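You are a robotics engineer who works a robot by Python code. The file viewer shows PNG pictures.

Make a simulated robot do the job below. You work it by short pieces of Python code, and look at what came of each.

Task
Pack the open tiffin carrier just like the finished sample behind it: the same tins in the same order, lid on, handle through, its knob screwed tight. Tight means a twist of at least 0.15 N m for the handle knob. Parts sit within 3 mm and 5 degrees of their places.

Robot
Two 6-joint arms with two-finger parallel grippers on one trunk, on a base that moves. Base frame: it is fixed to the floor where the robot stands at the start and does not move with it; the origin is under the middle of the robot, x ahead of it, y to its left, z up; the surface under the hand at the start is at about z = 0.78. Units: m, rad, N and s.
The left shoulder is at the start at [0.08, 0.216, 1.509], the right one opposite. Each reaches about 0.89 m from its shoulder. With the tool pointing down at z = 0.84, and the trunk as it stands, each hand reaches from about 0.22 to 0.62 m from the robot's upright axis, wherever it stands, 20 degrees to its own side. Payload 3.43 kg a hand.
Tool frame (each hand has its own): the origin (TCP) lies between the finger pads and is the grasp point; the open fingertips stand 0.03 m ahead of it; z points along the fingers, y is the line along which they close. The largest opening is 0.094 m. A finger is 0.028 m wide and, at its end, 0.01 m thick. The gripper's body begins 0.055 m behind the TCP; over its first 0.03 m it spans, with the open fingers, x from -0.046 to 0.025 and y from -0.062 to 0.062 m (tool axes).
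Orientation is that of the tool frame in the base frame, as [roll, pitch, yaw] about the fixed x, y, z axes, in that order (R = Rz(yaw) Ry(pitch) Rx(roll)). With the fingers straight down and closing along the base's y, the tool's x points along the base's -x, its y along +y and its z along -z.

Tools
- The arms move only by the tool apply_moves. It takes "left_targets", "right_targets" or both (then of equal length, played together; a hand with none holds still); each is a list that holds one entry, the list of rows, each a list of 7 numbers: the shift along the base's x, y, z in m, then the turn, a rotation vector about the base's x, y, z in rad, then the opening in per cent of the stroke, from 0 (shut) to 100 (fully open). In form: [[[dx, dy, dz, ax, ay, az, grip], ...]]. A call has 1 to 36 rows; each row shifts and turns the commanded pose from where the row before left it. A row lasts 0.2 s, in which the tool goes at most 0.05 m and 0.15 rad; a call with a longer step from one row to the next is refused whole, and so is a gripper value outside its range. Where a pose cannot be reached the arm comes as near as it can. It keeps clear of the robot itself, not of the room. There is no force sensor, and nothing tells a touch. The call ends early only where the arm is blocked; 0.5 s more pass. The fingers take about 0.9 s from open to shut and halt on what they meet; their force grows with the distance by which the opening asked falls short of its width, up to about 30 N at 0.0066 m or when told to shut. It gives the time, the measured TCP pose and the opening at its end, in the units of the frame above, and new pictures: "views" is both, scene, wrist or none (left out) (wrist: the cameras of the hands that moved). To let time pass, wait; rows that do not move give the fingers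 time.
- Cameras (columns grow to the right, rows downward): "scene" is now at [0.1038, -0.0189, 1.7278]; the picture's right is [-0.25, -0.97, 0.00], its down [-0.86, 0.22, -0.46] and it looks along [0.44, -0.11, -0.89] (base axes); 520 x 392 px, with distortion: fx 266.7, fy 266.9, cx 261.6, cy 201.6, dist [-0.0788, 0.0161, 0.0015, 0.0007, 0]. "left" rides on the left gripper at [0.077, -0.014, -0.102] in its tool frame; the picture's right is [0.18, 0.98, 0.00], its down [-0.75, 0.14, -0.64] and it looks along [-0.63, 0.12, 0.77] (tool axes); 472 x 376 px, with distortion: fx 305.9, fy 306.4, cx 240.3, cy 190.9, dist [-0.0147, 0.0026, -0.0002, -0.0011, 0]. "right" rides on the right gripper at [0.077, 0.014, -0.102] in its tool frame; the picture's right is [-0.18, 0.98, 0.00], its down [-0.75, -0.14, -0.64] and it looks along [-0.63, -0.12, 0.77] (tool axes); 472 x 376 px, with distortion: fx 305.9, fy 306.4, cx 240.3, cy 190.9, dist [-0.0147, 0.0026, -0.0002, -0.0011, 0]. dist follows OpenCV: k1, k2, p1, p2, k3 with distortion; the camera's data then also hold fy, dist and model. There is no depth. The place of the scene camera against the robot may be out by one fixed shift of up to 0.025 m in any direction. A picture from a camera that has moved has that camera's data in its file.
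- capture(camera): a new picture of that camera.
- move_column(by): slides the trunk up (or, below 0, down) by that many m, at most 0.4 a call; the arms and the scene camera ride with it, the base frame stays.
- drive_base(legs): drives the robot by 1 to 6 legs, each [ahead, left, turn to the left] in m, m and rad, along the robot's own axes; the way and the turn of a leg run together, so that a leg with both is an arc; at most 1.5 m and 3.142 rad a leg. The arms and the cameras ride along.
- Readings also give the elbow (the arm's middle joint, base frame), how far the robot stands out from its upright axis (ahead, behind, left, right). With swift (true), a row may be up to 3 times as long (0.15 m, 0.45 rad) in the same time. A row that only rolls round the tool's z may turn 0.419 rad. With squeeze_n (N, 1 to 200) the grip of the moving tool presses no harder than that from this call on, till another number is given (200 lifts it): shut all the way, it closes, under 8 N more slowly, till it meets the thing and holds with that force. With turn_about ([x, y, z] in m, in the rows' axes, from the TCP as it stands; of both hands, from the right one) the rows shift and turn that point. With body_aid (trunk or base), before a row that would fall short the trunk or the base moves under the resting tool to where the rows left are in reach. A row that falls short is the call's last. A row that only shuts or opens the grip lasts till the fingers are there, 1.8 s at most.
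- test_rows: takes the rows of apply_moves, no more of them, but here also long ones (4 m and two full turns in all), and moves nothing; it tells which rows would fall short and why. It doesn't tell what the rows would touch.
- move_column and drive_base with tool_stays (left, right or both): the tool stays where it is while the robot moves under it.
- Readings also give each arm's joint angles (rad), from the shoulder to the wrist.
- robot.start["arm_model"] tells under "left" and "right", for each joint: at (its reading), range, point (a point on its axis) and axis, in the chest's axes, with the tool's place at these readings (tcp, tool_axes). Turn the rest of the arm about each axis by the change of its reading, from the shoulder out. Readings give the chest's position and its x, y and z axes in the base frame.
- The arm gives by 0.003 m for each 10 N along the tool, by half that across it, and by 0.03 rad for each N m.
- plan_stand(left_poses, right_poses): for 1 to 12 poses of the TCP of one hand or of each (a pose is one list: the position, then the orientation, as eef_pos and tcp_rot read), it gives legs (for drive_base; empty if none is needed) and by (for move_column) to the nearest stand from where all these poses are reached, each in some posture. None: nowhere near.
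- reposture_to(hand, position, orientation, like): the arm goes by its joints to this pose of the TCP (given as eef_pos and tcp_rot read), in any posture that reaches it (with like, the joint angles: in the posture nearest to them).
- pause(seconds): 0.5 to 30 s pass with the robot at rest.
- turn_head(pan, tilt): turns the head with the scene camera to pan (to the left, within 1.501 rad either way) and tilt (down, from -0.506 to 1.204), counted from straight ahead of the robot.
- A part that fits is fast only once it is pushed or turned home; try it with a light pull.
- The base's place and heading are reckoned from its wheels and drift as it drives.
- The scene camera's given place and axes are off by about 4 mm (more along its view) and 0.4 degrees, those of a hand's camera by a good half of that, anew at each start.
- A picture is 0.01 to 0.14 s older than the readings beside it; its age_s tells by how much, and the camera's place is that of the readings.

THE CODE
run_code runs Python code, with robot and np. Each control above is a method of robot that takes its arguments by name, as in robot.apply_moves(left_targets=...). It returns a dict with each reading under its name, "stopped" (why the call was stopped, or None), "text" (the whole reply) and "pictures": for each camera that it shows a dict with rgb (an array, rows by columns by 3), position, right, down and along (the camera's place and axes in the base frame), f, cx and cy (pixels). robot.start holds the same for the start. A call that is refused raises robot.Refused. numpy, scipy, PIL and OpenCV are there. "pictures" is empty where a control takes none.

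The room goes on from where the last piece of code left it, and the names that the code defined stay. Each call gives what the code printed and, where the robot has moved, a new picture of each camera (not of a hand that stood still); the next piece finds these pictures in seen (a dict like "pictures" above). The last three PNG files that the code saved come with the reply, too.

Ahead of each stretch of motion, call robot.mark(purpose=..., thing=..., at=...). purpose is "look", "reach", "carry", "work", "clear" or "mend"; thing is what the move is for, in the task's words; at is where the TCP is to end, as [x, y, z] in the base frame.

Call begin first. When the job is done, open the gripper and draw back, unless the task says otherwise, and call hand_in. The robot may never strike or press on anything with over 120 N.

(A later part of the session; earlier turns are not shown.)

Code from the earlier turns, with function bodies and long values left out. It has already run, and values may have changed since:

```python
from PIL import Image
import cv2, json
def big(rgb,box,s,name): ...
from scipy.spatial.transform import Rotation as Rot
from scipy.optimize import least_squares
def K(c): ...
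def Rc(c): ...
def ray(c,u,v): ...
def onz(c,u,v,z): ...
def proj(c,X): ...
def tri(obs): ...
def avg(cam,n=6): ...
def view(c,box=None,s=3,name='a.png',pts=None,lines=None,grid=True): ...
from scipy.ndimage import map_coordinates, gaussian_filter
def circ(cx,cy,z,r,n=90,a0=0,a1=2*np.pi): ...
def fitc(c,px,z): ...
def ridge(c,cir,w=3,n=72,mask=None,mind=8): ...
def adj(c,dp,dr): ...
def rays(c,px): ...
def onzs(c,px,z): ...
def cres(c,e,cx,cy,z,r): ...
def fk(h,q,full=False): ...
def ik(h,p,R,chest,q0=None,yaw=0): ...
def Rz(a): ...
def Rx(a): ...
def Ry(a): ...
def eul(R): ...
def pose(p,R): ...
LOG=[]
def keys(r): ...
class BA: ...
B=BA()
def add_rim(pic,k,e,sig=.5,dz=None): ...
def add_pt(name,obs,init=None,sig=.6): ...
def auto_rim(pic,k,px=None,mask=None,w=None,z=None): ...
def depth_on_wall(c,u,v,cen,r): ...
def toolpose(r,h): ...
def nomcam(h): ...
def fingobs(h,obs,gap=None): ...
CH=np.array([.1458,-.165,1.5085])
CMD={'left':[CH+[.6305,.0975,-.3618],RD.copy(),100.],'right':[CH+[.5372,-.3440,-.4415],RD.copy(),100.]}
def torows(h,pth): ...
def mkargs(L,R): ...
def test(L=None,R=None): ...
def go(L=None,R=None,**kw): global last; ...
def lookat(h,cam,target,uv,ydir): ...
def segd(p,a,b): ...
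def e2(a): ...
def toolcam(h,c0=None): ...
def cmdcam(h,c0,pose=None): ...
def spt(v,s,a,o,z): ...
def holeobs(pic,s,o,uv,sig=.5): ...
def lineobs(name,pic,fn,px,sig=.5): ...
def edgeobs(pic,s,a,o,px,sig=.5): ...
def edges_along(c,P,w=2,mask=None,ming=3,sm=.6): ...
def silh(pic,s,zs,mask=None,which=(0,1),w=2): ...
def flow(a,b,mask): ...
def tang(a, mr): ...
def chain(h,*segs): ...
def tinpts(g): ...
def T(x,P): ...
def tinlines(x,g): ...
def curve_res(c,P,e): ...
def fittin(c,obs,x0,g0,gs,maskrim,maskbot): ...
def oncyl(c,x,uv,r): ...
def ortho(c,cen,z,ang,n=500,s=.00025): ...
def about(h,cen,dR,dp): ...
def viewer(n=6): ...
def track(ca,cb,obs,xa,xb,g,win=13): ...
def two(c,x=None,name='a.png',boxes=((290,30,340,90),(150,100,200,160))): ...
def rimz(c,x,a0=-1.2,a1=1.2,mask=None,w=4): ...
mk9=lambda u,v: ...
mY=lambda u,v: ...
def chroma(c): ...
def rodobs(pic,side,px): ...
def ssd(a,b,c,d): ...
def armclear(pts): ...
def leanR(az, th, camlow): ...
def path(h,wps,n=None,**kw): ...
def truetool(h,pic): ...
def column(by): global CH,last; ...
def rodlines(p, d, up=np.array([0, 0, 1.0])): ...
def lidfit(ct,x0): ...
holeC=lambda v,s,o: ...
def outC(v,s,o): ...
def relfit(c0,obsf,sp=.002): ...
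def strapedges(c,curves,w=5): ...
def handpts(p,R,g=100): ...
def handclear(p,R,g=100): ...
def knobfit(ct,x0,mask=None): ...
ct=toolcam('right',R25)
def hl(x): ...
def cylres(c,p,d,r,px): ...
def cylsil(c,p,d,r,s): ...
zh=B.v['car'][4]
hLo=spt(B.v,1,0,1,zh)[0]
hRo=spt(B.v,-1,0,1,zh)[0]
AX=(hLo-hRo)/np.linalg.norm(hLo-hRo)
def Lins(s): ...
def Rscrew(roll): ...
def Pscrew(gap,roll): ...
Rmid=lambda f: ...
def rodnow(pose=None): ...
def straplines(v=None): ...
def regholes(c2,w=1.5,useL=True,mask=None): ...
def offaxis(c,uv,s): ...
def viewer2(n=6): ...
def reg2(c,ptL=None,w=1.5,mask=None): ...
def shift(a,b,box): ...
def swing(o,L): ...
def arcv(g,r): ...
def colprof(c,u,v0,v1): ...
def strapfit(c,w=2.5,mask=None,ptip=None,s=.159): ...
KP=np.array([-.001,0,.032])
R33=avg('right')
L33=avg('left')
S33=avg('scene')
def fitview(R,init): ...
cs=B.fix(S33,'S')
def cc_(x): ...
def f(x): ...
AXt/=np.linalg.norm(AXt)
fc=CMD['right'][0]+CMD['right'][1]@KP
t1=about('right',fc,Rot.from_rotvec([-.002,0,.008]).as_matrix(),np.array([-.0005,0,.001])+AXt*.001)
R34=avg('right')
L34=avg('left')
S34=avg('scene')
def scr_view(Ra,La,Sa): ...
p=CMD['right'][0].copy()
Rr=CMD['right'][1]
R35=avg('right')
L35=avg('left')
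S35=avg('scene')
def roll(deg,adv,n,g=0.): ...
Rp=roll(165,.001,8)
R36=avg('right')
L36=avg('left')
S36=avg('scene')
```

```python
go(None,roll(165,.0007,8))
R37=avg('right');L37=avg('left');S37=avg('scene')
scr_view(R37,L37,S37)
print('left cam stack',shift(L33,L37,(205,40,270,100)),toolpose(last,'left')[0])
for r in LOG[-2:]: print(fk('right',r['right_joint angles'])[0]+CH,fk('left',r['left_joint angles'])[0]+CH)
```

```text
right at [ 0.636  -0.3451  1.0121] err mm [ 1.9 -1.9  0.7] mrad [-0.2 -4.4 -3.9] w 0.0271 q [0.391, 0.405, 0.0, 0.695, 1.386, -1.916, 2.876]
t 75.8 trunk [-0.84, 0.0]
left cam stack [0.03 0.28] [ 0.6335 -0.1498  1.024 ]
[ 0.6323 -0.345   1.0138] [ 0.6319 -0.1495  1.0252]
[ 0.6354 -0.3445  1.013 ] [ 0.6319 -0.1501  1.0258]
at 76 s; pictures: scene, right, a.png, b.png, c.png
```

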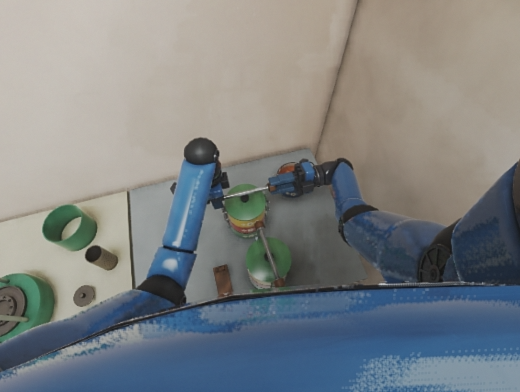

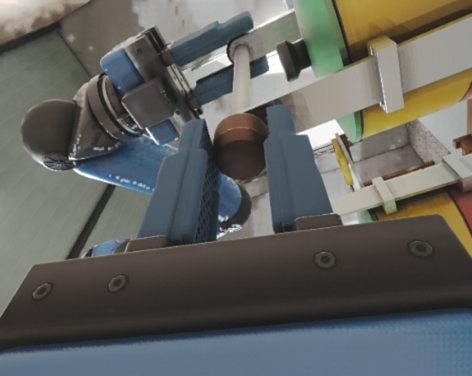

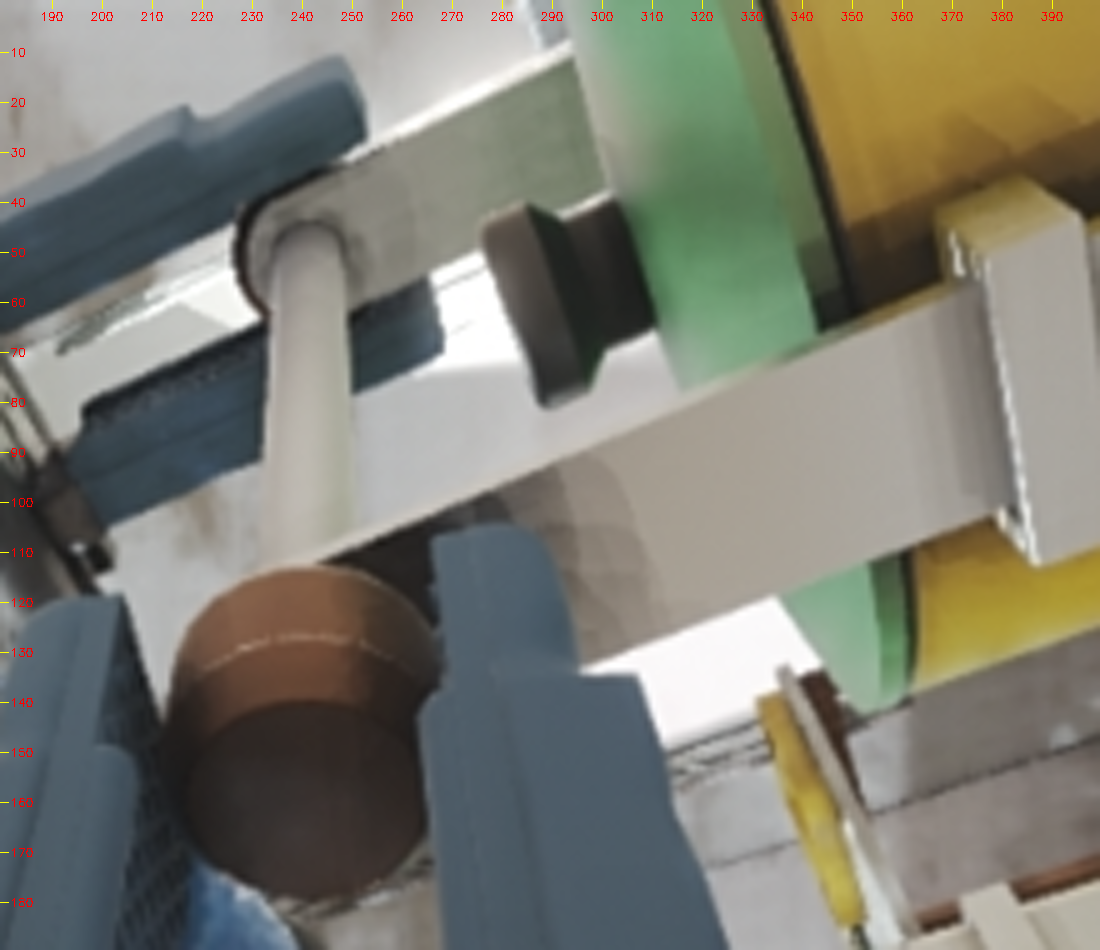

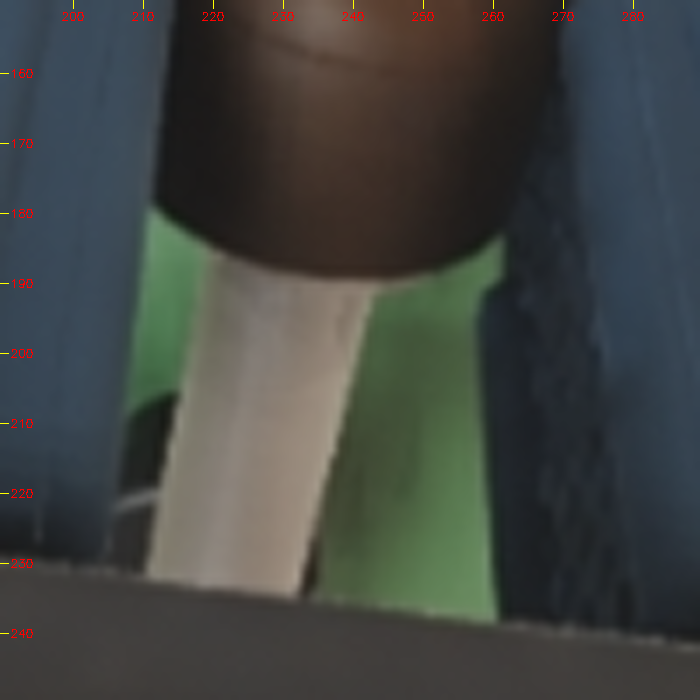

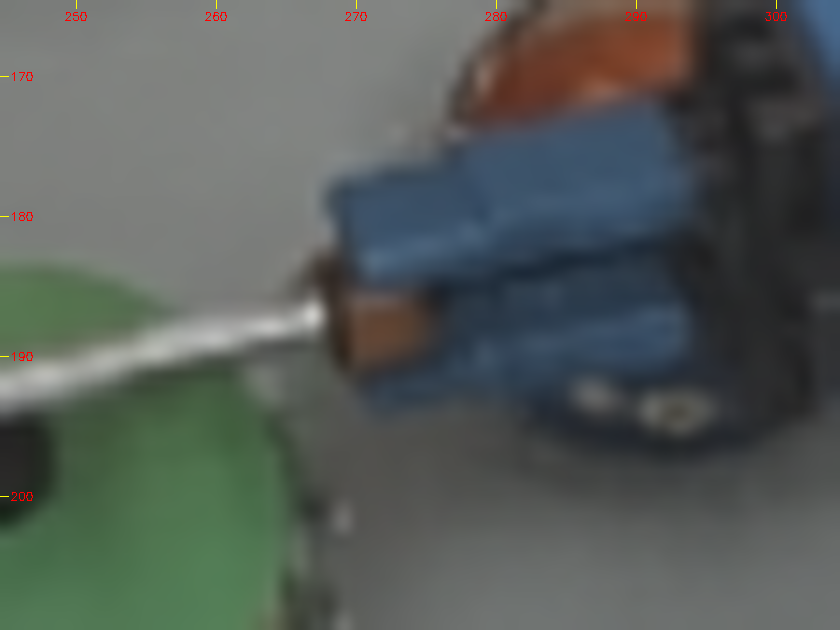

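```python
ims=[]
for Rimg,box in((R35,(325,0,405,60)),(R37,(355,25,435,125))):
    view(Rimg,box,10,'a.png'); ims.append(np.array(Image.open('a.png')))
H=max(i.shape[0] for i in ims); Image.fromarray(np.hstack([np.pad(i,((0,H-i.shape[0]),(0,0),(0,0))) for i in ims])).save('a.png')
view(R36,(55,160,175,270),9,'b.png')
```

```text
at 76 s; pictures: a.png, b.png
```

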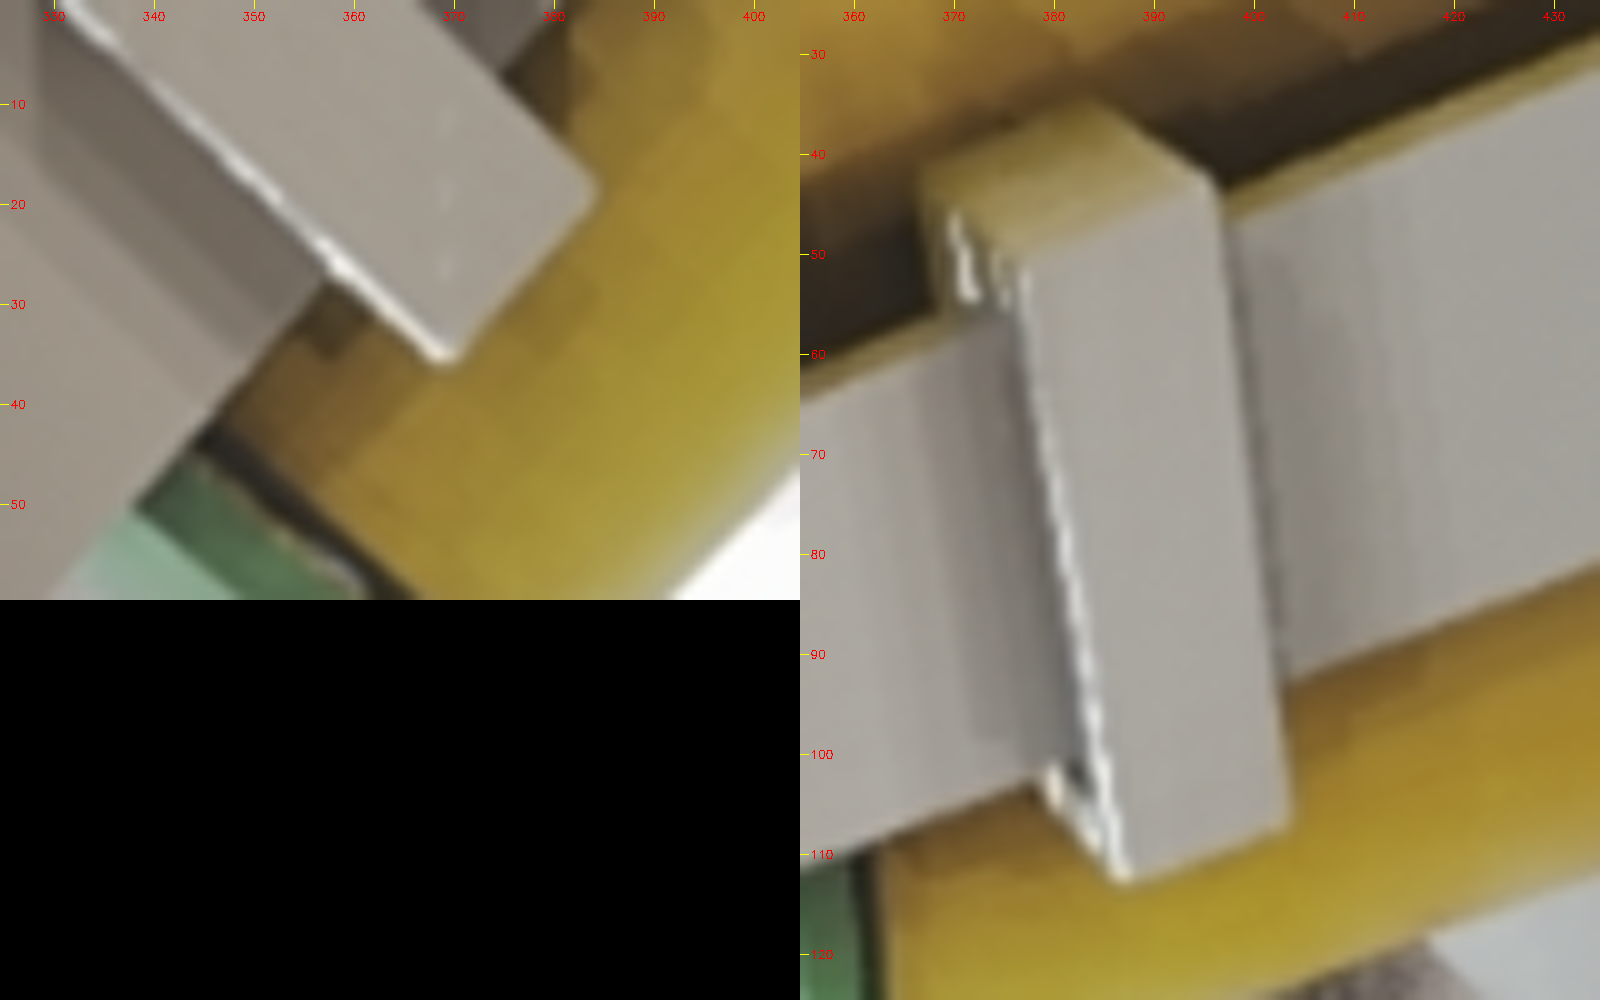

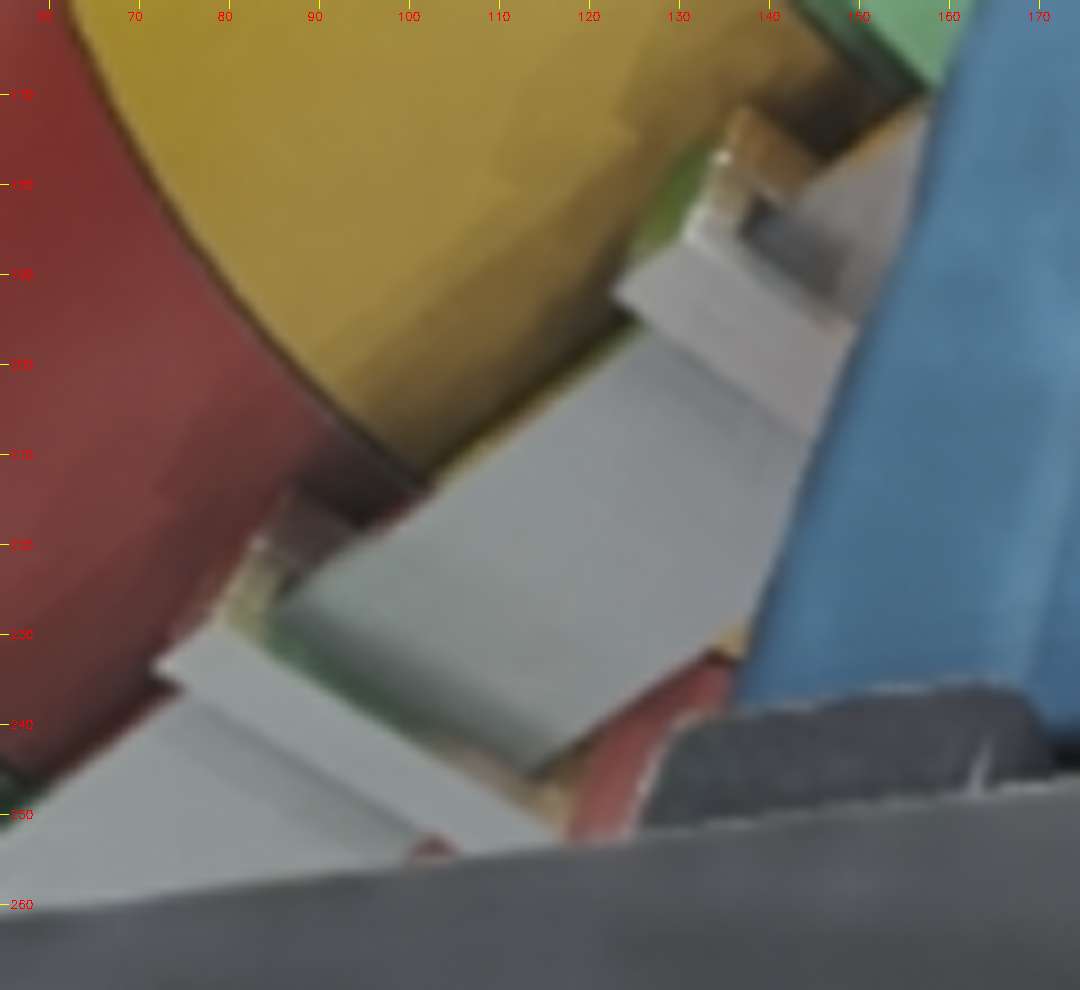

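```python
CY=Rz(np.degrees(B.v['car'][0]))
def earP(sh,a,top,k=0):  # right loop, outer face; a=+1 far corner; k tins below the yellow one
    return CY@np.array([a*.0155+sh[0],-.0778+sh[1],.9436+sh[2]-(0 if top else .007)-k*sh[3]])+[*B.v['cg'],0]
def knobcam(x,R0_,Rimg,kx):
    # x: face offset x,gap,z ; rotation error
    R=Rot.from_rotvec(x[3:6]).as_matrix()@R0_; face=hRo+np.array([x[0],0,x[2]])-x[1]*AX
    return cmdcam('right',Rimg,(face-R@[kx,0,.032],R))
VW={}
def addview(n,Rimg,log,ears,free=False,gap=.006):
    R0_=Rz(-.68)@Rot.from_euler('xyz',log['right_tcp_rot']).as_matrix(); VW[n]=dict(R=Rimg,R0=R0_,ears=ears,free=free,x=np.array([0,gap,0,0,0,0.]),e=None)
SH=np.array([0,0,0,.056,-.001])
def solveviews(names=None,fixsh=False):
    global SH
    ns=names or list(VW)
    for it in range(3):
        def f(X):
            sh=X[:5]; res=[(sh-SH)/1e-5 if fixsh else (sh-[0,0,0,.056,-.001])/[.001,.0006,.001,.001,.0005]]
            for i,n in enumerate(ns):
                V=VW[n]; x=X[5+6*i:11+6*i]; c=knobcam(x,V['R0'],V['R'],sh[4])
                res+=[(proj(c,earP(sh,*k))[0]-uv)/.5 for k,uv in V['ears'].items()]
                res+=[x[[0,2]]/(.002 if V['free'] else .0003),x[3:6]/.004]
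                if V['e'] is not None:
                    res+=[curve_res(c,outC(B.v,-1,1),V['e'][0])/1.2,cylres(c,hLo,-AX,.006,V['e'][1])/.0006] if len(V['e'][0]) else [cylres(c,hLo,-AX,.006,V['e'][1])/.0006]
                if 'hl' in V: res+=[(proj(c,spt(B.v,1,0,-1,zh))[0]-V['hl'])/.6]
            return np.concatenate(res)
        s=least_squares(f,np.concatenate([SH]+[VW[n]['x'] for n in ns]),x_scale=1e-3,loss='soft_l1',f_scale=2); SH=s.x[:5]
        sd=np.sqrt(np.diag(np.linalg.inv(s.jac.T@s.jac)))
        for i,n in enumerate(ns):
            V=VW[n]; V['x']=s.x[5+6*i:11+6*i]; c=knobcam(V['x'],V['R0'],V['R'],SH[4]); V['c']=c
            mk=lambda u,v:not(135<u<335 and v>100) and v<215
            V['e']=[np.vstack([edges_along(c,spt(B.v,-1,a*B.v['car'][3],1,np.linspace(.955,.995,12)),w=2,mask=mk).reshape(-1,2) for a in(1,-1)]),np.vstack([edges_along(c,P,w=1.5,mask=lambda u,v:v<74).reshape(-1,2) for P in cylsil(c,hLo,-AX,.006,np.linspace(.03,.08,8))])]
    print('cost',round(s.cost,1),'shared',SH)
    for i,n in enumerate(ns): print(n,np.round(VW[n]['x']*1000,1),'gap sd',round(sd[6+6*i]*1000,2))
addview('33',R33,LOG[-5],{(-1,True):(361.7,34.9),(-1,False):(376.3,18.5)},free=True,gap=.015); VW['33']['hl']=np.array([242.7,49.3])
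addview('35',R35,LOG[-3],{(-1,True):(369.2,36.5),(-1,False):(384.9,18.8)}); VW['35']['hl']=np.array([241.6,49.9])
addview('36',R36,LOG[-2],{(-1,True):(131.2,185.7),(-1,False):(122.5,192),(-1,True,1):(78.8,228),(-1,False,1):(71.2,233.7)}); VW['36']['hl']=np.array([241.7,46.5])
addview('37',R37,LOG[-1],{(-1,True):(386.3,113.3),(-1,False):(404,107.3),(1,True):(376.7,50.8),(1,False):(396,42.7)}); VW['37']['hl']=np.array([241.4,50.5])
solveviews()
ims=[]
for n in('35','36','37'):
    view(VW[n]['c'],(215,22,270,77),8,'a.png',lines=[holeC(B.v,1,-1),outC(B.v,1,-1)]); ims.append(np.array(Image.open('a.png')))
Image.fromarray(np.hstack(ims)).save('a.png')
```

```text
cost 46.7 shared [-0.0003 -0.0011  0.0004  0.0554 -0.0006]
33 [-0.6 12.1 -1.1  4.4  3.3 -7.8] gap sd 1.12
35 [ 0.   5.5  0.2  1.6  2.1 -1.2] gap sd 0.98
36 [-0.   4.9 -0.2 -4.4  5.5 -9.7] gap sd 0.9
37 [ 0.1  3.7  0.2  0.9 -1.   3.8] gap sd 0.79
at 76 s; pictures: a.png
```

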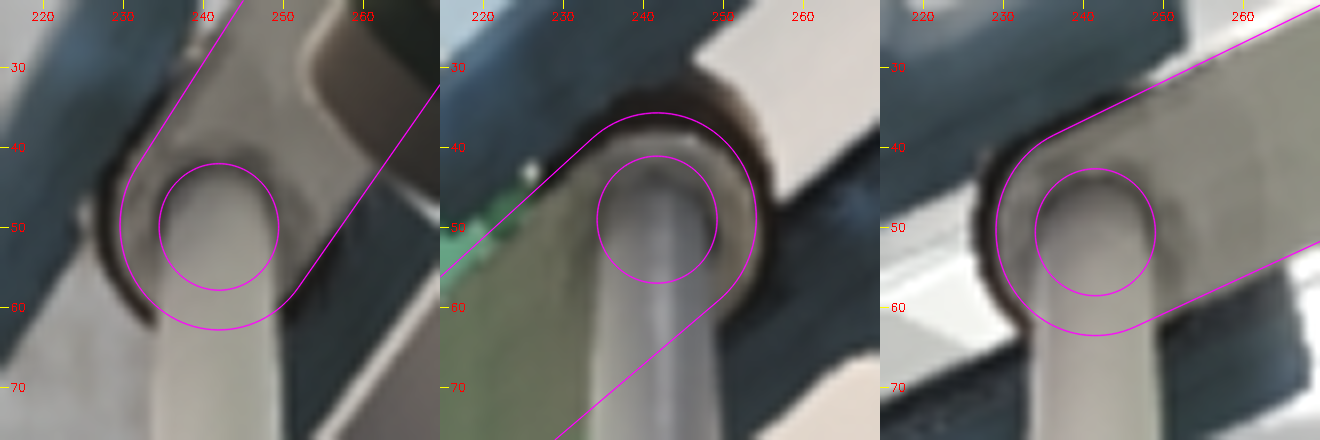

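```python
KP=np.array([-.0007,0,.032])
def unwind(deg,back,g=38.):
    p,R,_=CMD['right']; save=list(CMD['right'])
    rows=[(p,R,g)]; CMD['right']=[p-AXt*back,R,g]; rows+=roll(-deg,0,int(np.ceil(deg/22.5)),g); CMD['right']=save; return rows
robot.mark(purpose='work',thing='handle knob',at=[float(a) for a in CMD['right'][0]])
go(None,unwind(330,.003))
R38=avg('right');L38=avg('left');S38=avg('scene')
scr_view(R38,L38,S38)
ct=toolcam('right',R38); kx=knobfit(ct,[0,0,.0125])
view(ct,(180,60,320,200),7,'a.png',lines=[circ(KP[0],0,.032,.0137),circ(KP[0],0,.0122,.0106)])
```

```text
Traceback (most recent call last):
  File "code89", line 7, in <module>
    go(None,unwind(330,.003))
    ~~^^^^^^^^^^^^^^^^^^^^^^^
  File "code13", line 45, in go
    r=robot.apply_moves(**mkargs(L,R),**kw); last=r; LOG.append(keys(r))
Refused: row 2 steps farther than a row can; nothing moved
at 76 s; pictures: scene
```

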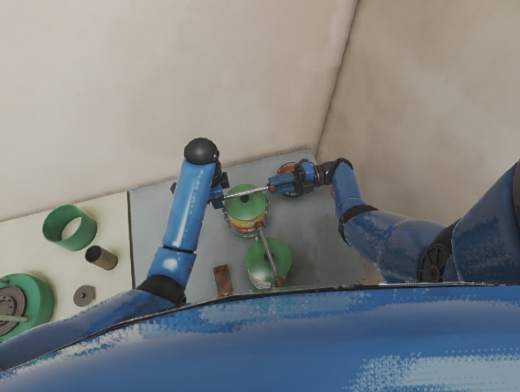

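```python
def unwind(deg,back,g=38.):
    p,R,_=CMD['right']
    return [(p,R,g)]+roll(-deg,-back,int(np.ceil(deg/22.5)),g)
go(None,unwind(330,.003))
R38=avg('right');L38=avg('left');S38=avg('scene')
scr_view(R38,L38,S38)
ct=toolcam('right',R38); kx=knobfit(ct,[0,0,.0125])
view(ct,(180,60,320,200),7,'a.png',lines=[circ(KP[0],0,.032,.0137),circ(KP[0],0,.0122,.0106)])
```

```text
right at [ 0.6357 -0.3434  1.0122] err mm [1.7 2.8 1.2] mrad [ 1.   2.  -2.6] w 0.0355 q [0.391, 0.407, 0.0, 0.688, 1.386, -1.92, -2.882]
t 80.0 trunk [-0.84, 0.0]
39 14.4 [0.0007 0.0013 0.0105]
at 80 s; pictures: scene, right, b.png, c.png, a.png
```

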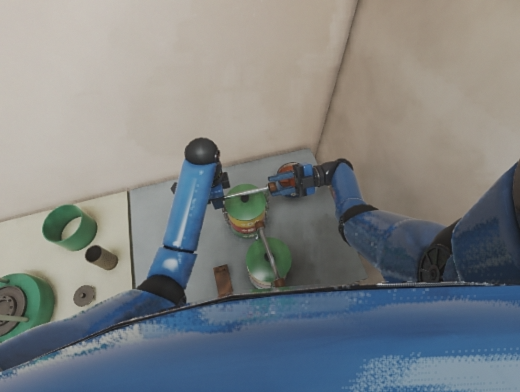

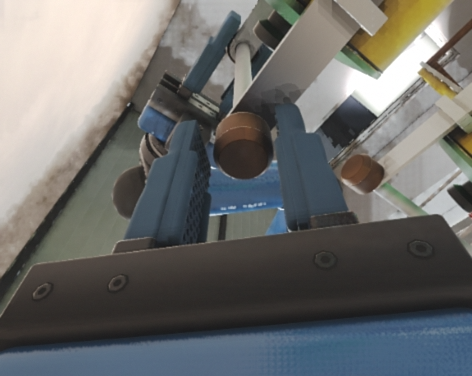

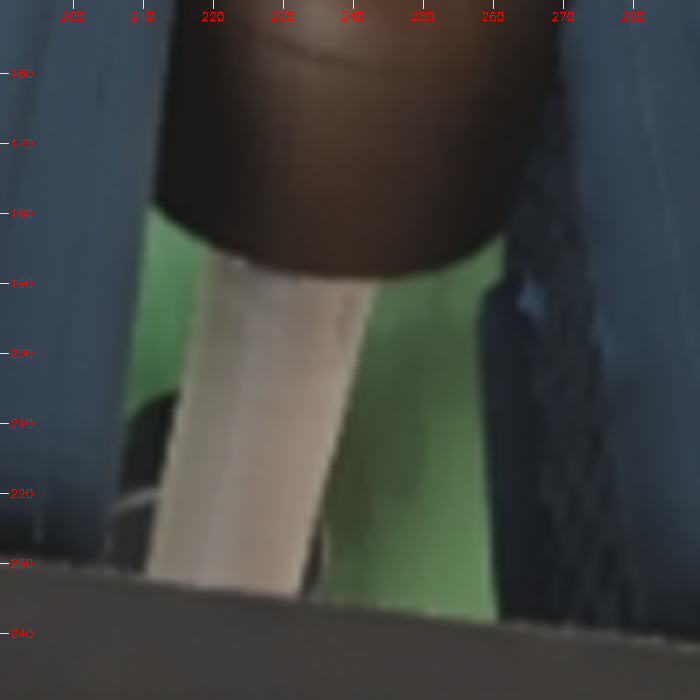

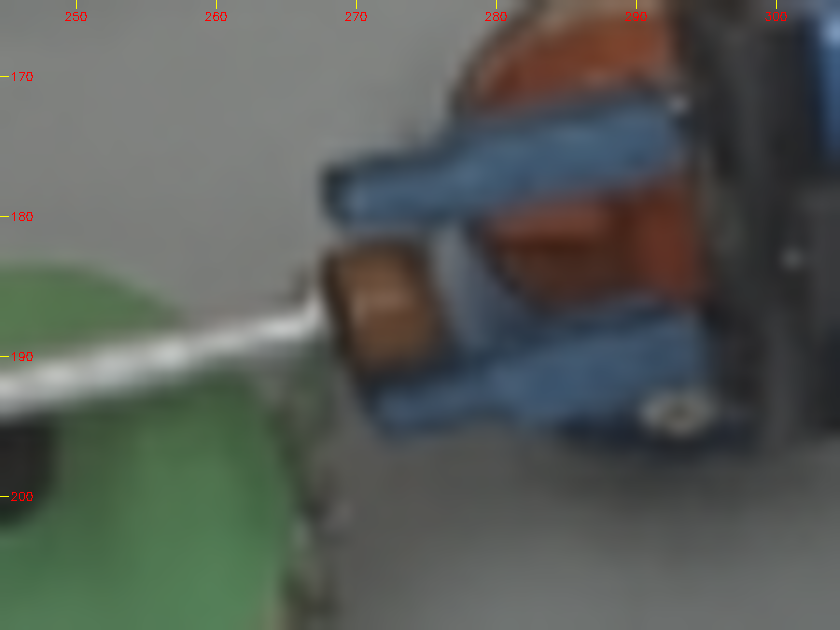

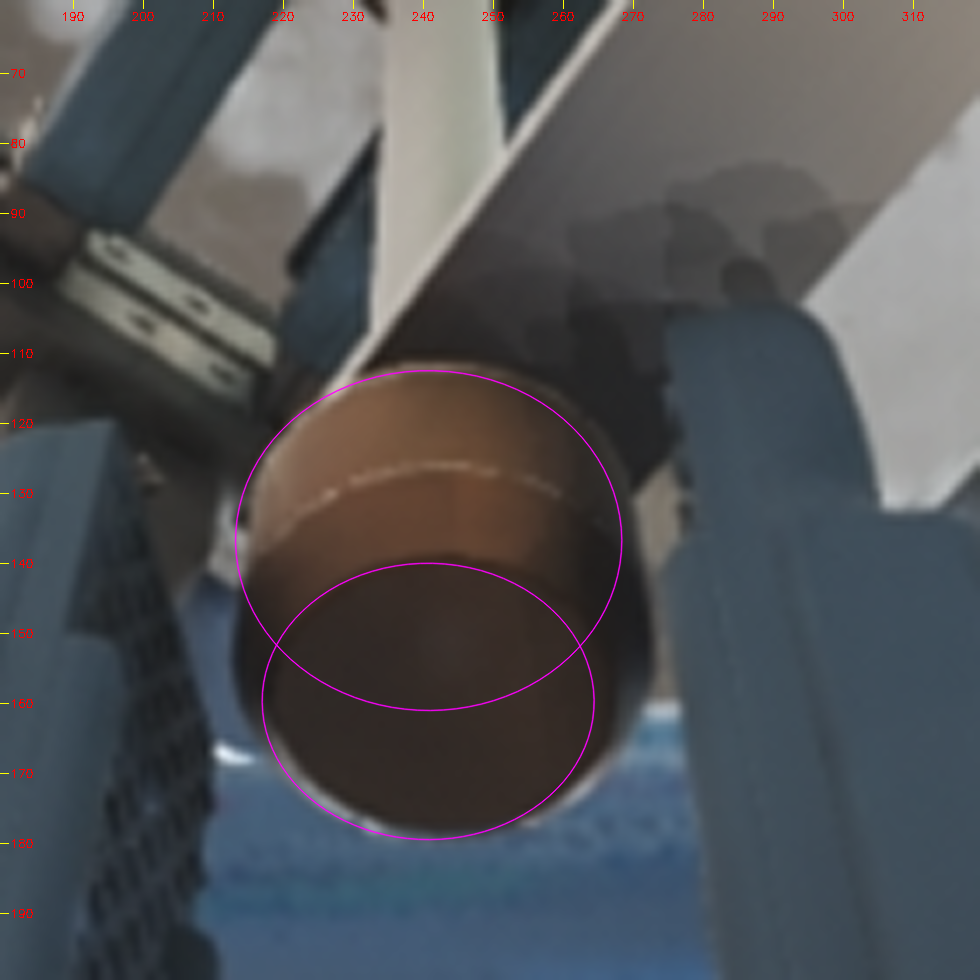

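```python
p,R,_=CMD['right']; p=p+R@[.0005,.001,0]-AXt*.0025
KP=np.array([0,0,.033])
CMDs=list(CMD['right']); CMD['right']=[p,R,0.]
Rp=[(p,R,36.),(p,R,0.)]+roll(330,.003,16); CMD['right']=CMDs
go(None,Rp,squeeze_n=20)
R39=avg('right');L39=avg('left');S39=avg('scene')
scr_view(R39,L39,S39)
print('left cam stack',shift(L33,L39,(205,40,270,100)),toolpose(last,'left')[0],last['left_joint angles'])
print('ear',shift(R37,R39,(360,30,415,120)),'left hole',shift(R37,R39,(224,30,262,68)),'knob',shift(R37,R39,(216,108,264,185)))
for r in LOG[-3:]: print(fk('right',r['right_joint angles'])[0]+CH,fk('left',r['left_joint angles'])[0]+CH)
```

```text
right at [ 0.6349 -0.3466  1.0108] err mm [ 1.3 -0.9  0.8] mrad [-0.2 -0.4 -2.9] w 0.027 q [0.394, 0.407, 0.0, 0.691, 1.382, -1.918, 2.876]
t 84.9 trunk [-0.84, 0.0]
left cam stack [ 0.58 -0.65] [ 0.6335 -0.1514  1.0248] [-0.457, 0.291, 0.0, 1.58, 0.01, -1.871, -1.112]
ear [-2.87 -1.34] left hole [-0.63  0.1 ] knob [-0.12 -1.66]
[ 0.6354 -0.3445  1.013 ] [ 0.6319 -0.1501  1.0258]
[ 0.6344 -0.3444  1.0128] [ 0.6316 -0.151   1.0252]
[ 0.6351 -0.3458  1.0125] [ 0.6318 -0.1512  1.0258]
at 85 s; pictures: scene, right, a.png, b.png, c.png
```

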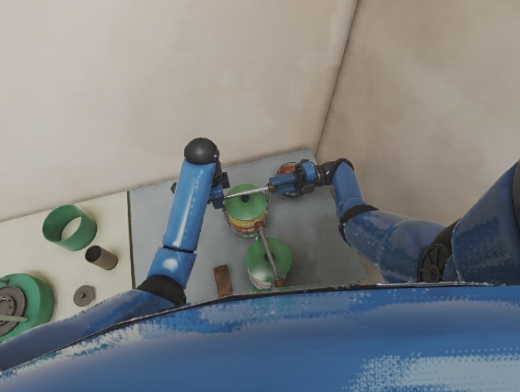

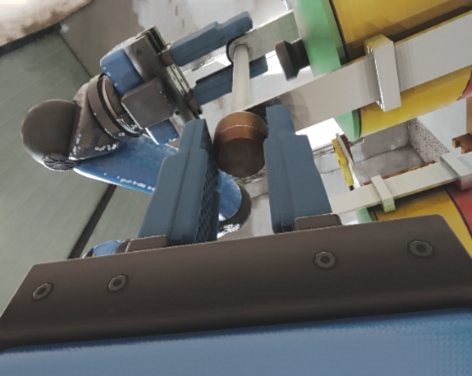

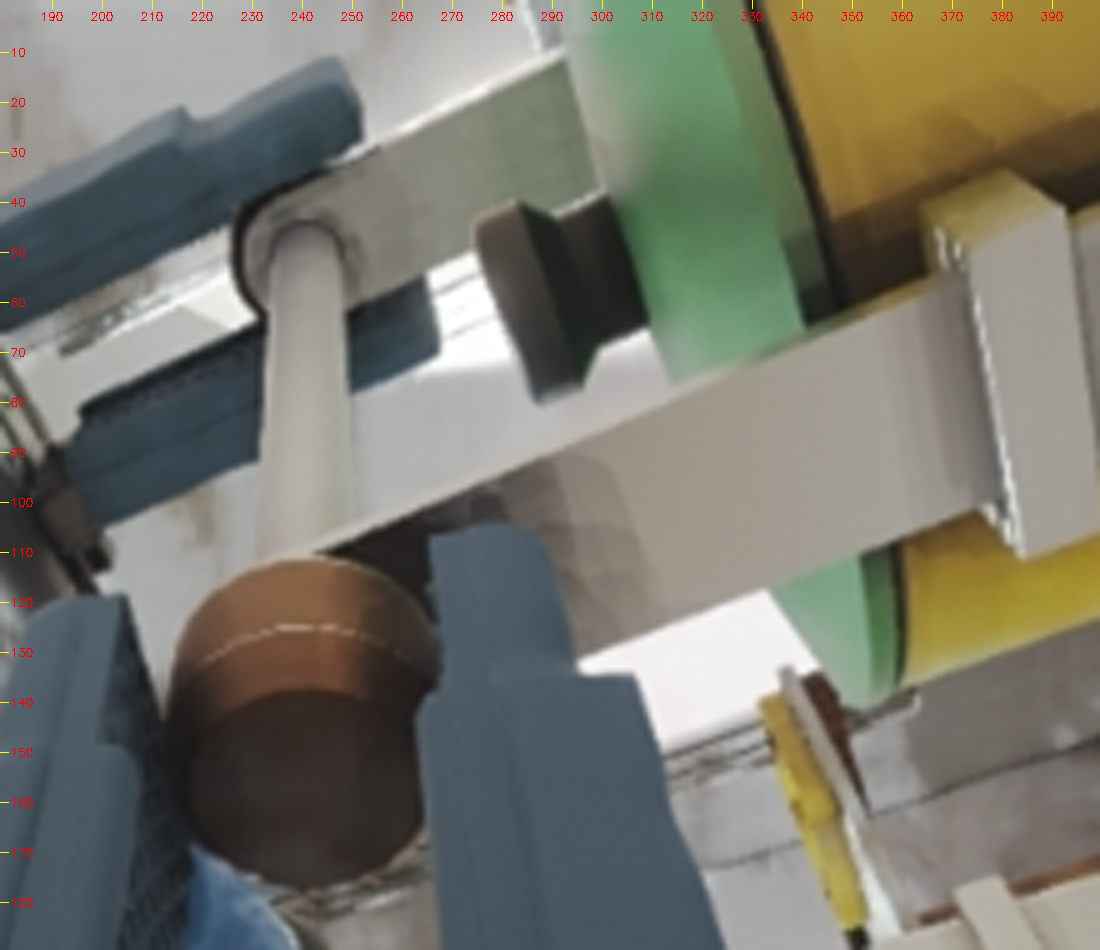

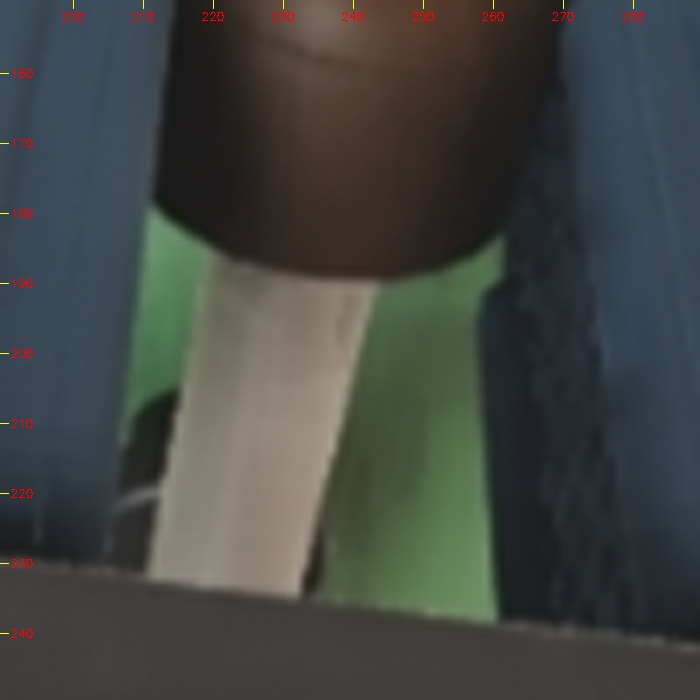

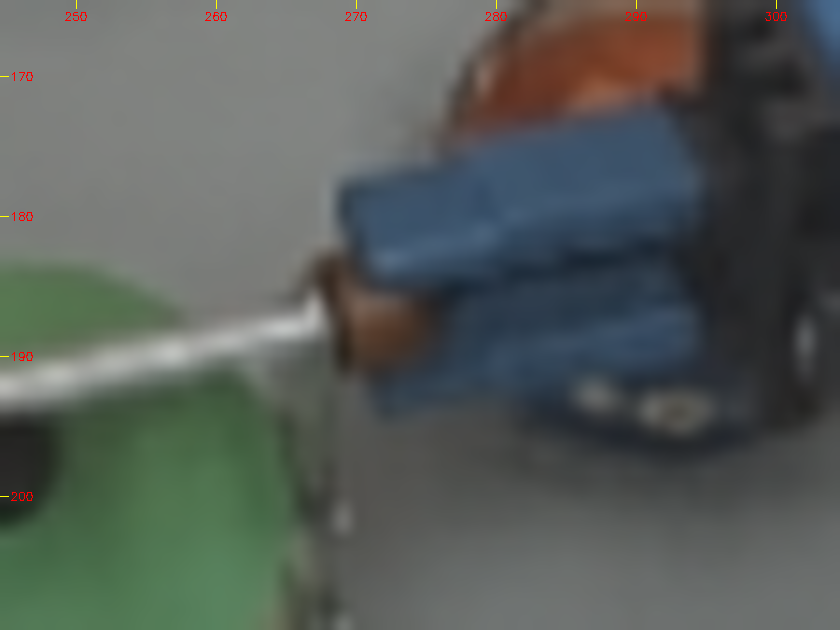

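```python
def gapfit(Rimg,log,ears,hl,show=None):
    R0_=Rz(-.68)@Rot.from_euler('xyz',log['right_tcp_rot']).as_matrix(); x=np.array([0,.004,0,0,0,0,.004]); E_=None
    def ring(g,r): return rodlines(hRo-g*AX,-AX)[2]*0+ (hRo-g*AX)+(rodlines(np.zeros(3),-AX)[2])*r/.0137
    def ringd(g,r):
        t=np.linspace(0,2*np.pi,120)[:,None]; a=np.cross(AX,[0,0,1.]); return hRo-g*AX+r*(np.cos(t)*a+np.sin(t)*np.array([0,0,1.]))
    for it in range(4):
        def f(x):
            c=knobcam(x,R0_,Rimg,0); res=[(proj(c,earP(SH,*k))[0]-uv)/.5 for k,uv in ears.items()]+[x[[0,2]]/.0015,x[3:6]/.004,(proj(c,spt(B.v,1,0,-1,zh))[0]-hl)/.6,[(x[6]-x[1])/.003]]
            if E_ is not None: res+=[curve_res(c,outC(B.v,-1,1),E_[0])/.8,cylres(c,hLo,-AX,.006,E_[1])/.0006,curve_res(c,ringd(x[6],.0137),E_[2])/.7]
            return np.concatenate(res)
        s=least_squares(f,x,x_scale=1e-3,loss='soft_l1',f_scale=2); x=s.x; c=knobcam(x,R0_,Rimg,0)
        mk=lambda u,v:not(135<u<335 and v>100) and v<215
        E_=[np.vstack([edges_along(c,spt(B.v,-1,a*B.v['car'][3],1,np.linspace(.955,1.0,14)),w=2,mask=mk).reshape(-1,2) for a in(1,-1)]),np.vstack([edges_along(c,P,w=1.5,mask=lambda u,v:v<74).reshape(-1,2) for P in cylsil(c,hLo,-AX,.006,np.linspace(.03,.08,8))]),edges_along(c,ringd(x[6],.0137)[::2],w=3.5 if it==0 else 2,mask=lambda u,v:v<122 and 220<u<260)]
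    print('gap mm',round(x[6]*1000,2),'+-',round(np.sqrt(np.linalg.inv(s.jac.T@s.jac)[6,6])*1000,2),'cost',round(s.cost,1),np.round(x[:6]*1000,1))
    if show: view(c,(200,30,420,150),5,show,lines=[ringd(x[6],.0137),outC(B.v,-1,1),holeC(B.v,1,-1)])
    return x
def sh_(d,s): return {k:np.array(v)+s for k,v in d.items()}
e35=VW['35']['ears']; e37=VW['37']['ears']
i35=[i for i,r in enumerate(LOG) if r['time_s']==71.7][0]
gapfit(R35,LOG[i35],e35,VW['35']['hl'])
gapfit(R37,LOG[i35+2],e37,VW['37']['hl'],'a.png')
gapfit(R38,LOG[i35+3],sh_(e35,shift(R35,R38,(350,3,395,45))),VW['35']['hl']+shift(R35,R38,(224,30,262,68)))
gapfit(R39,LOG[-1],sh_(e37,shift(R37,R39,(360,30,415,120))),VW['37']['hl']+shift(R37,R39,(224,30,262,68)),'b.png')
```

```text
gap mm 4.04 +- 0.82 cost 24.3 [-0.3  3.7 -0.3  4.6  6.8 -5.3]
gap mm 3.99 +- 0.44 cost 14.9 [ 1.1  4.3  0.3 -1.7 -1.6  4.9]
gap mm 3.27 +- 0.76 cost 29.5 [ 0.1  2.9  0.5  3.4  5.6 -4.9]
gap mm 4.03 +- 0.5 cost 19.9 [ 1.2  6.6 -0.  -3.5 -4.6  2.4]
at 85 s; pictures: a.png, b.png
```

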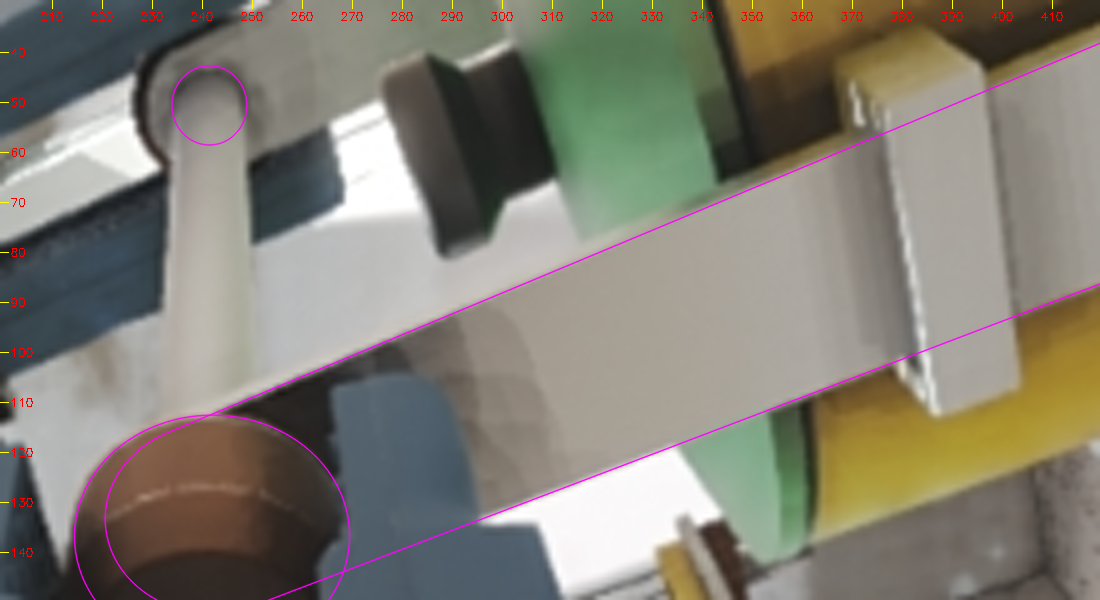

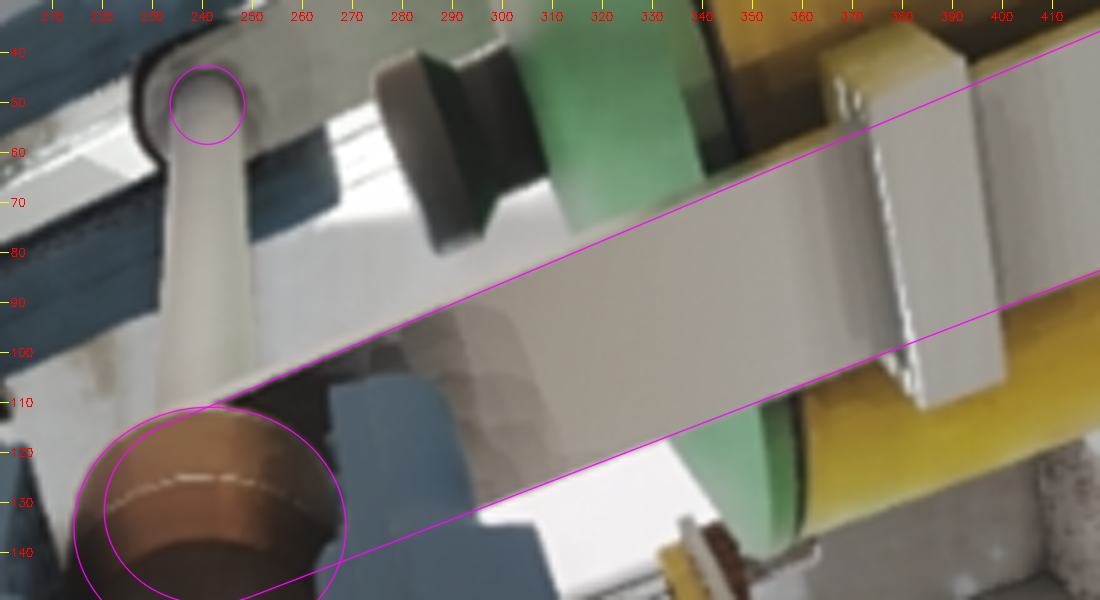

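```python
import matplotlib; matplotlib.use('Agg'); import matplotlib.pyplot as plt
cs=B.fix(S35,'S')
ys=np.linspace(-.35,-.29,121)
def prof(S,ys,off=(0,0,0)):
    acc=[]
    for dx in(-.003,0,.003):
        P=np.c_[np.full(len(ys),.6345+dx+off[0]),ys,np.full(len(ys),1.016+off[2])]; pp=proj(cs,P)+[.5,-.6]
        acc.append([map_coordinates(S['rgb'][...,k].astype(float),[pp[:,1],pp[:,0]],order=3) for k in range(3)])
    return np.mean(acc,0)
fig,ax=plt.subplots(2,1,figsize=(11,9))
for n,S in dict(S34=S34,S35=S35,S36=S36,S37=S37,S38=S38,S39=S39).items():
    pr=prof(S,ys); ax[0].plot(ys,(pr[0]-pr[2])/(pr.sum(0)),label=n); ax[1].plot(ys,pr.mean(0),label=n)
    print(n,'left hand',shift(S35,S,(203,178,224,212)),'lid',shift(S35,S,(236,194,256,225)),'sample',shift(S35,S,(248,240,290,275)))
for a in ax: a.legend(); a.grid()
plt.savefig('a.png',dpi=90)
print('right hand 37->39',shift(S37,S39,(280,165,330,200)),' 35->38',shift(S35,S38,(300,160,330,200)))
```

```text
Traceback (most recent call last):
  File "code93", line 2, in <module>
    import matplotlib; matplotlib.use('Agg'); import matplotlib.pyplot as plt
    ^^^^^^^^^^^^^^^^^
ModuleNotFoundError: No module named 'matplotlib'
at 85 s; pictures: none, as the robot has not moved
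```

```python
cs=B.fix(S35,'S')
ys=np.linspace(-.36,-.28,801); xs=np.linspace(-.012,.012,140)
strips=[]
for n,S in dict(S33=S33,S34=S34,S35=S35,S36=S36,S37=S37,S38=S38,S39=S39).items():
    Y,X=np.meshgrid(ys,xs); pp=(proj(cs,np.c_[.6345+X.ravel(),Y.ravel(),np.full(Y.size,1.012)])+[.5,-.6]).reshape(*Y.shape,2).astype(np.float32)
    im=cv2.remap(S['rgb'],pp[...,0],pp[...,1],cv2.INTER_LANCZOS4); im=np.clip(im*1.6,0,255).astype(np.uint8)
    r=im[50:90].astype(float).mean(0); q=(r[:,0]-r[:,2])/r.sum(1); 
    for k in range(0,801,50): cv2.line(im,(k,0),(k,10),(255,255,0),1)
    cv2.putText(im,n,(5,30),0,.6,(255,255,0),1); strips.append(im)
    print(n,'left hand',shift(S35,S,(203,178,224,212)),'lid',shift(S35,S,(236,194,256,225)),'sample',shift(S35,S,(248,240,290,275)))
Image.fromarray(np.vstack(strips)).save('a.png')
print('right hand 37->39',shift(S37,S39,(280,165,330,200)),' 35->38',shift(S35,S38,(300,160,330,200)))
```

```text
S33 left hand [0.24 0.08] lid [0.07 0.31] sample [ 0.21 -0.26]
S34 left hand [0.25 0.01] lid [0.04 0.26] sample [0.34 0.06]
S35 left hand [-0.08  0.04] lid [-0.1   0.29] sample [0.03 0.05]
S36 left hand [-0.    0.07] lid [0.09 0.42] sample [ 0.09 -0.27]
S37 left hand [-0.18 -0.01] lid [0.   0.55] sample [ 0.04 -0.18]
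S38 left hand [0.36 0.05] lid [0.15 0.45] sample [ 0.38 -0.29]
S39 left hand [ 0.13 -0.12] lid [0.25 0.25] sample [ 0.08 -0.16]
right hand 37->39 [0.64 0.14]  35->38 [-0.32  0.04]
at 85 s; pictures: a.png
```

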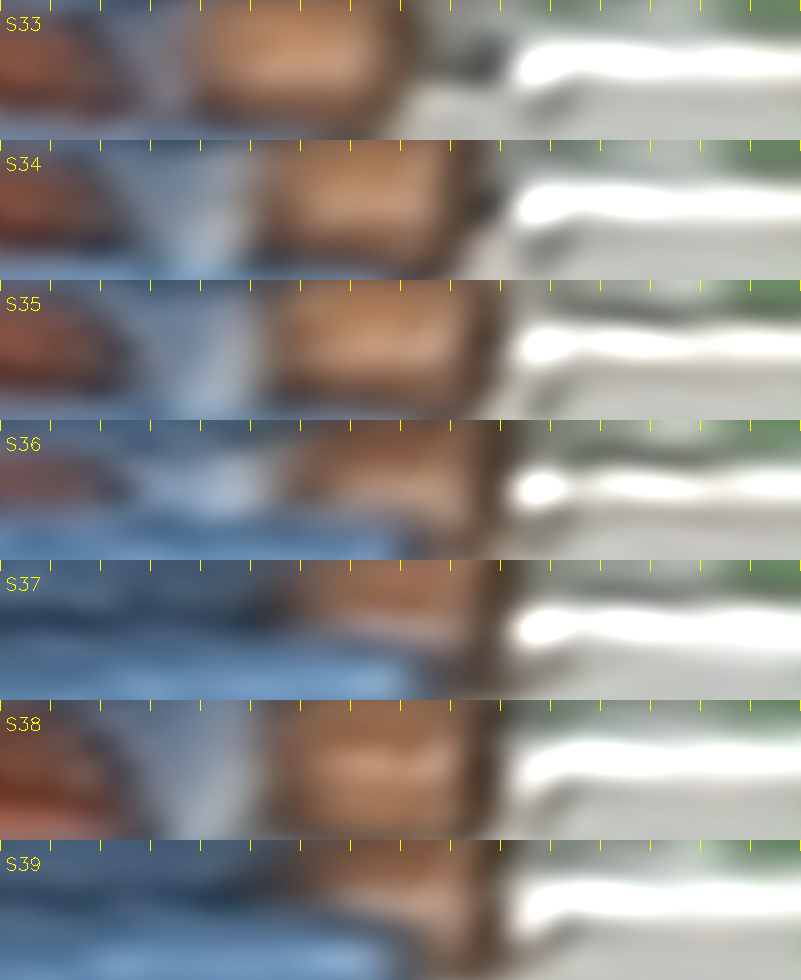

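```python
p,R,_=CMD['right']; p=p.copy()
go(None,[(p-AXt*d,R,0.) for d in(.0025,.005)])
R40=avg('right');L40=avg('left');S40=avg('scene')
print('left cam stack',shift(L39,L40,(205,40,270,100)),'left cam sample',shift(L39,L40,(10,30,100,110)),toolpose(last,'left')[0],last['left_joint angles'])
print('ear',shift(R39,R40,(357,30,412,120)),'left hole',shift(R39,R40,(224,30,262,68)),'knob',shift(R39,R40,(216,108,264,185)),'sample ear',shift(R39,R40,(365,170,410,215)))
for r in LOG[-2:]: print(fk('right',r['right_joint angles'])[0]+CH,fk('left',r['left_joint angles'])[0]+CH)
print('scene: left hand',shift(S39,S40,(203,178,224,212)),'right hand',shift(S39,S40,(280,165,330,200)),'sample',shift(S39,S40,(248,240,290,275)))
scr_view(R40,L40,S40)
```

```text
right at [ 0.6349 -0.3469  1.0105] err mm [1.3 3.8 0.5] mrad [ 0.7  0.6 -3.1] w 0.027 q [0.398, 0.41, 0.0, 0.679, 1.382, -1.92, 2.871]
t 85.5 trunk [-0.84, 0.0]
left cam stack [-0.08 -0.1 ] left cam sample [-0.29 -0.09] [ 0.6337 -0.1536  1.0248] [-0.459, 0.293, 0.0, 1.578, 0.009, -1.871, -1.11]
ear [-0.59  0.04] left hole [ 0.12 -0.03] knob [-0.02  0.01] sample ear [-0.12 -0.18]
[ 0.6351 -0.3458  1.0125] [ 0.6318 -0.1512  1.0258]
[ 0.6342 -0.3472  1.0116] [ 0.6321 -0.1522  1.0261]
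scene: left hand [0.34 0.13] right hand [0.25 0.18] sample [ 0.25 -0.06]
at 86 s; pictures: scene, a.png, b.png, c.png
```

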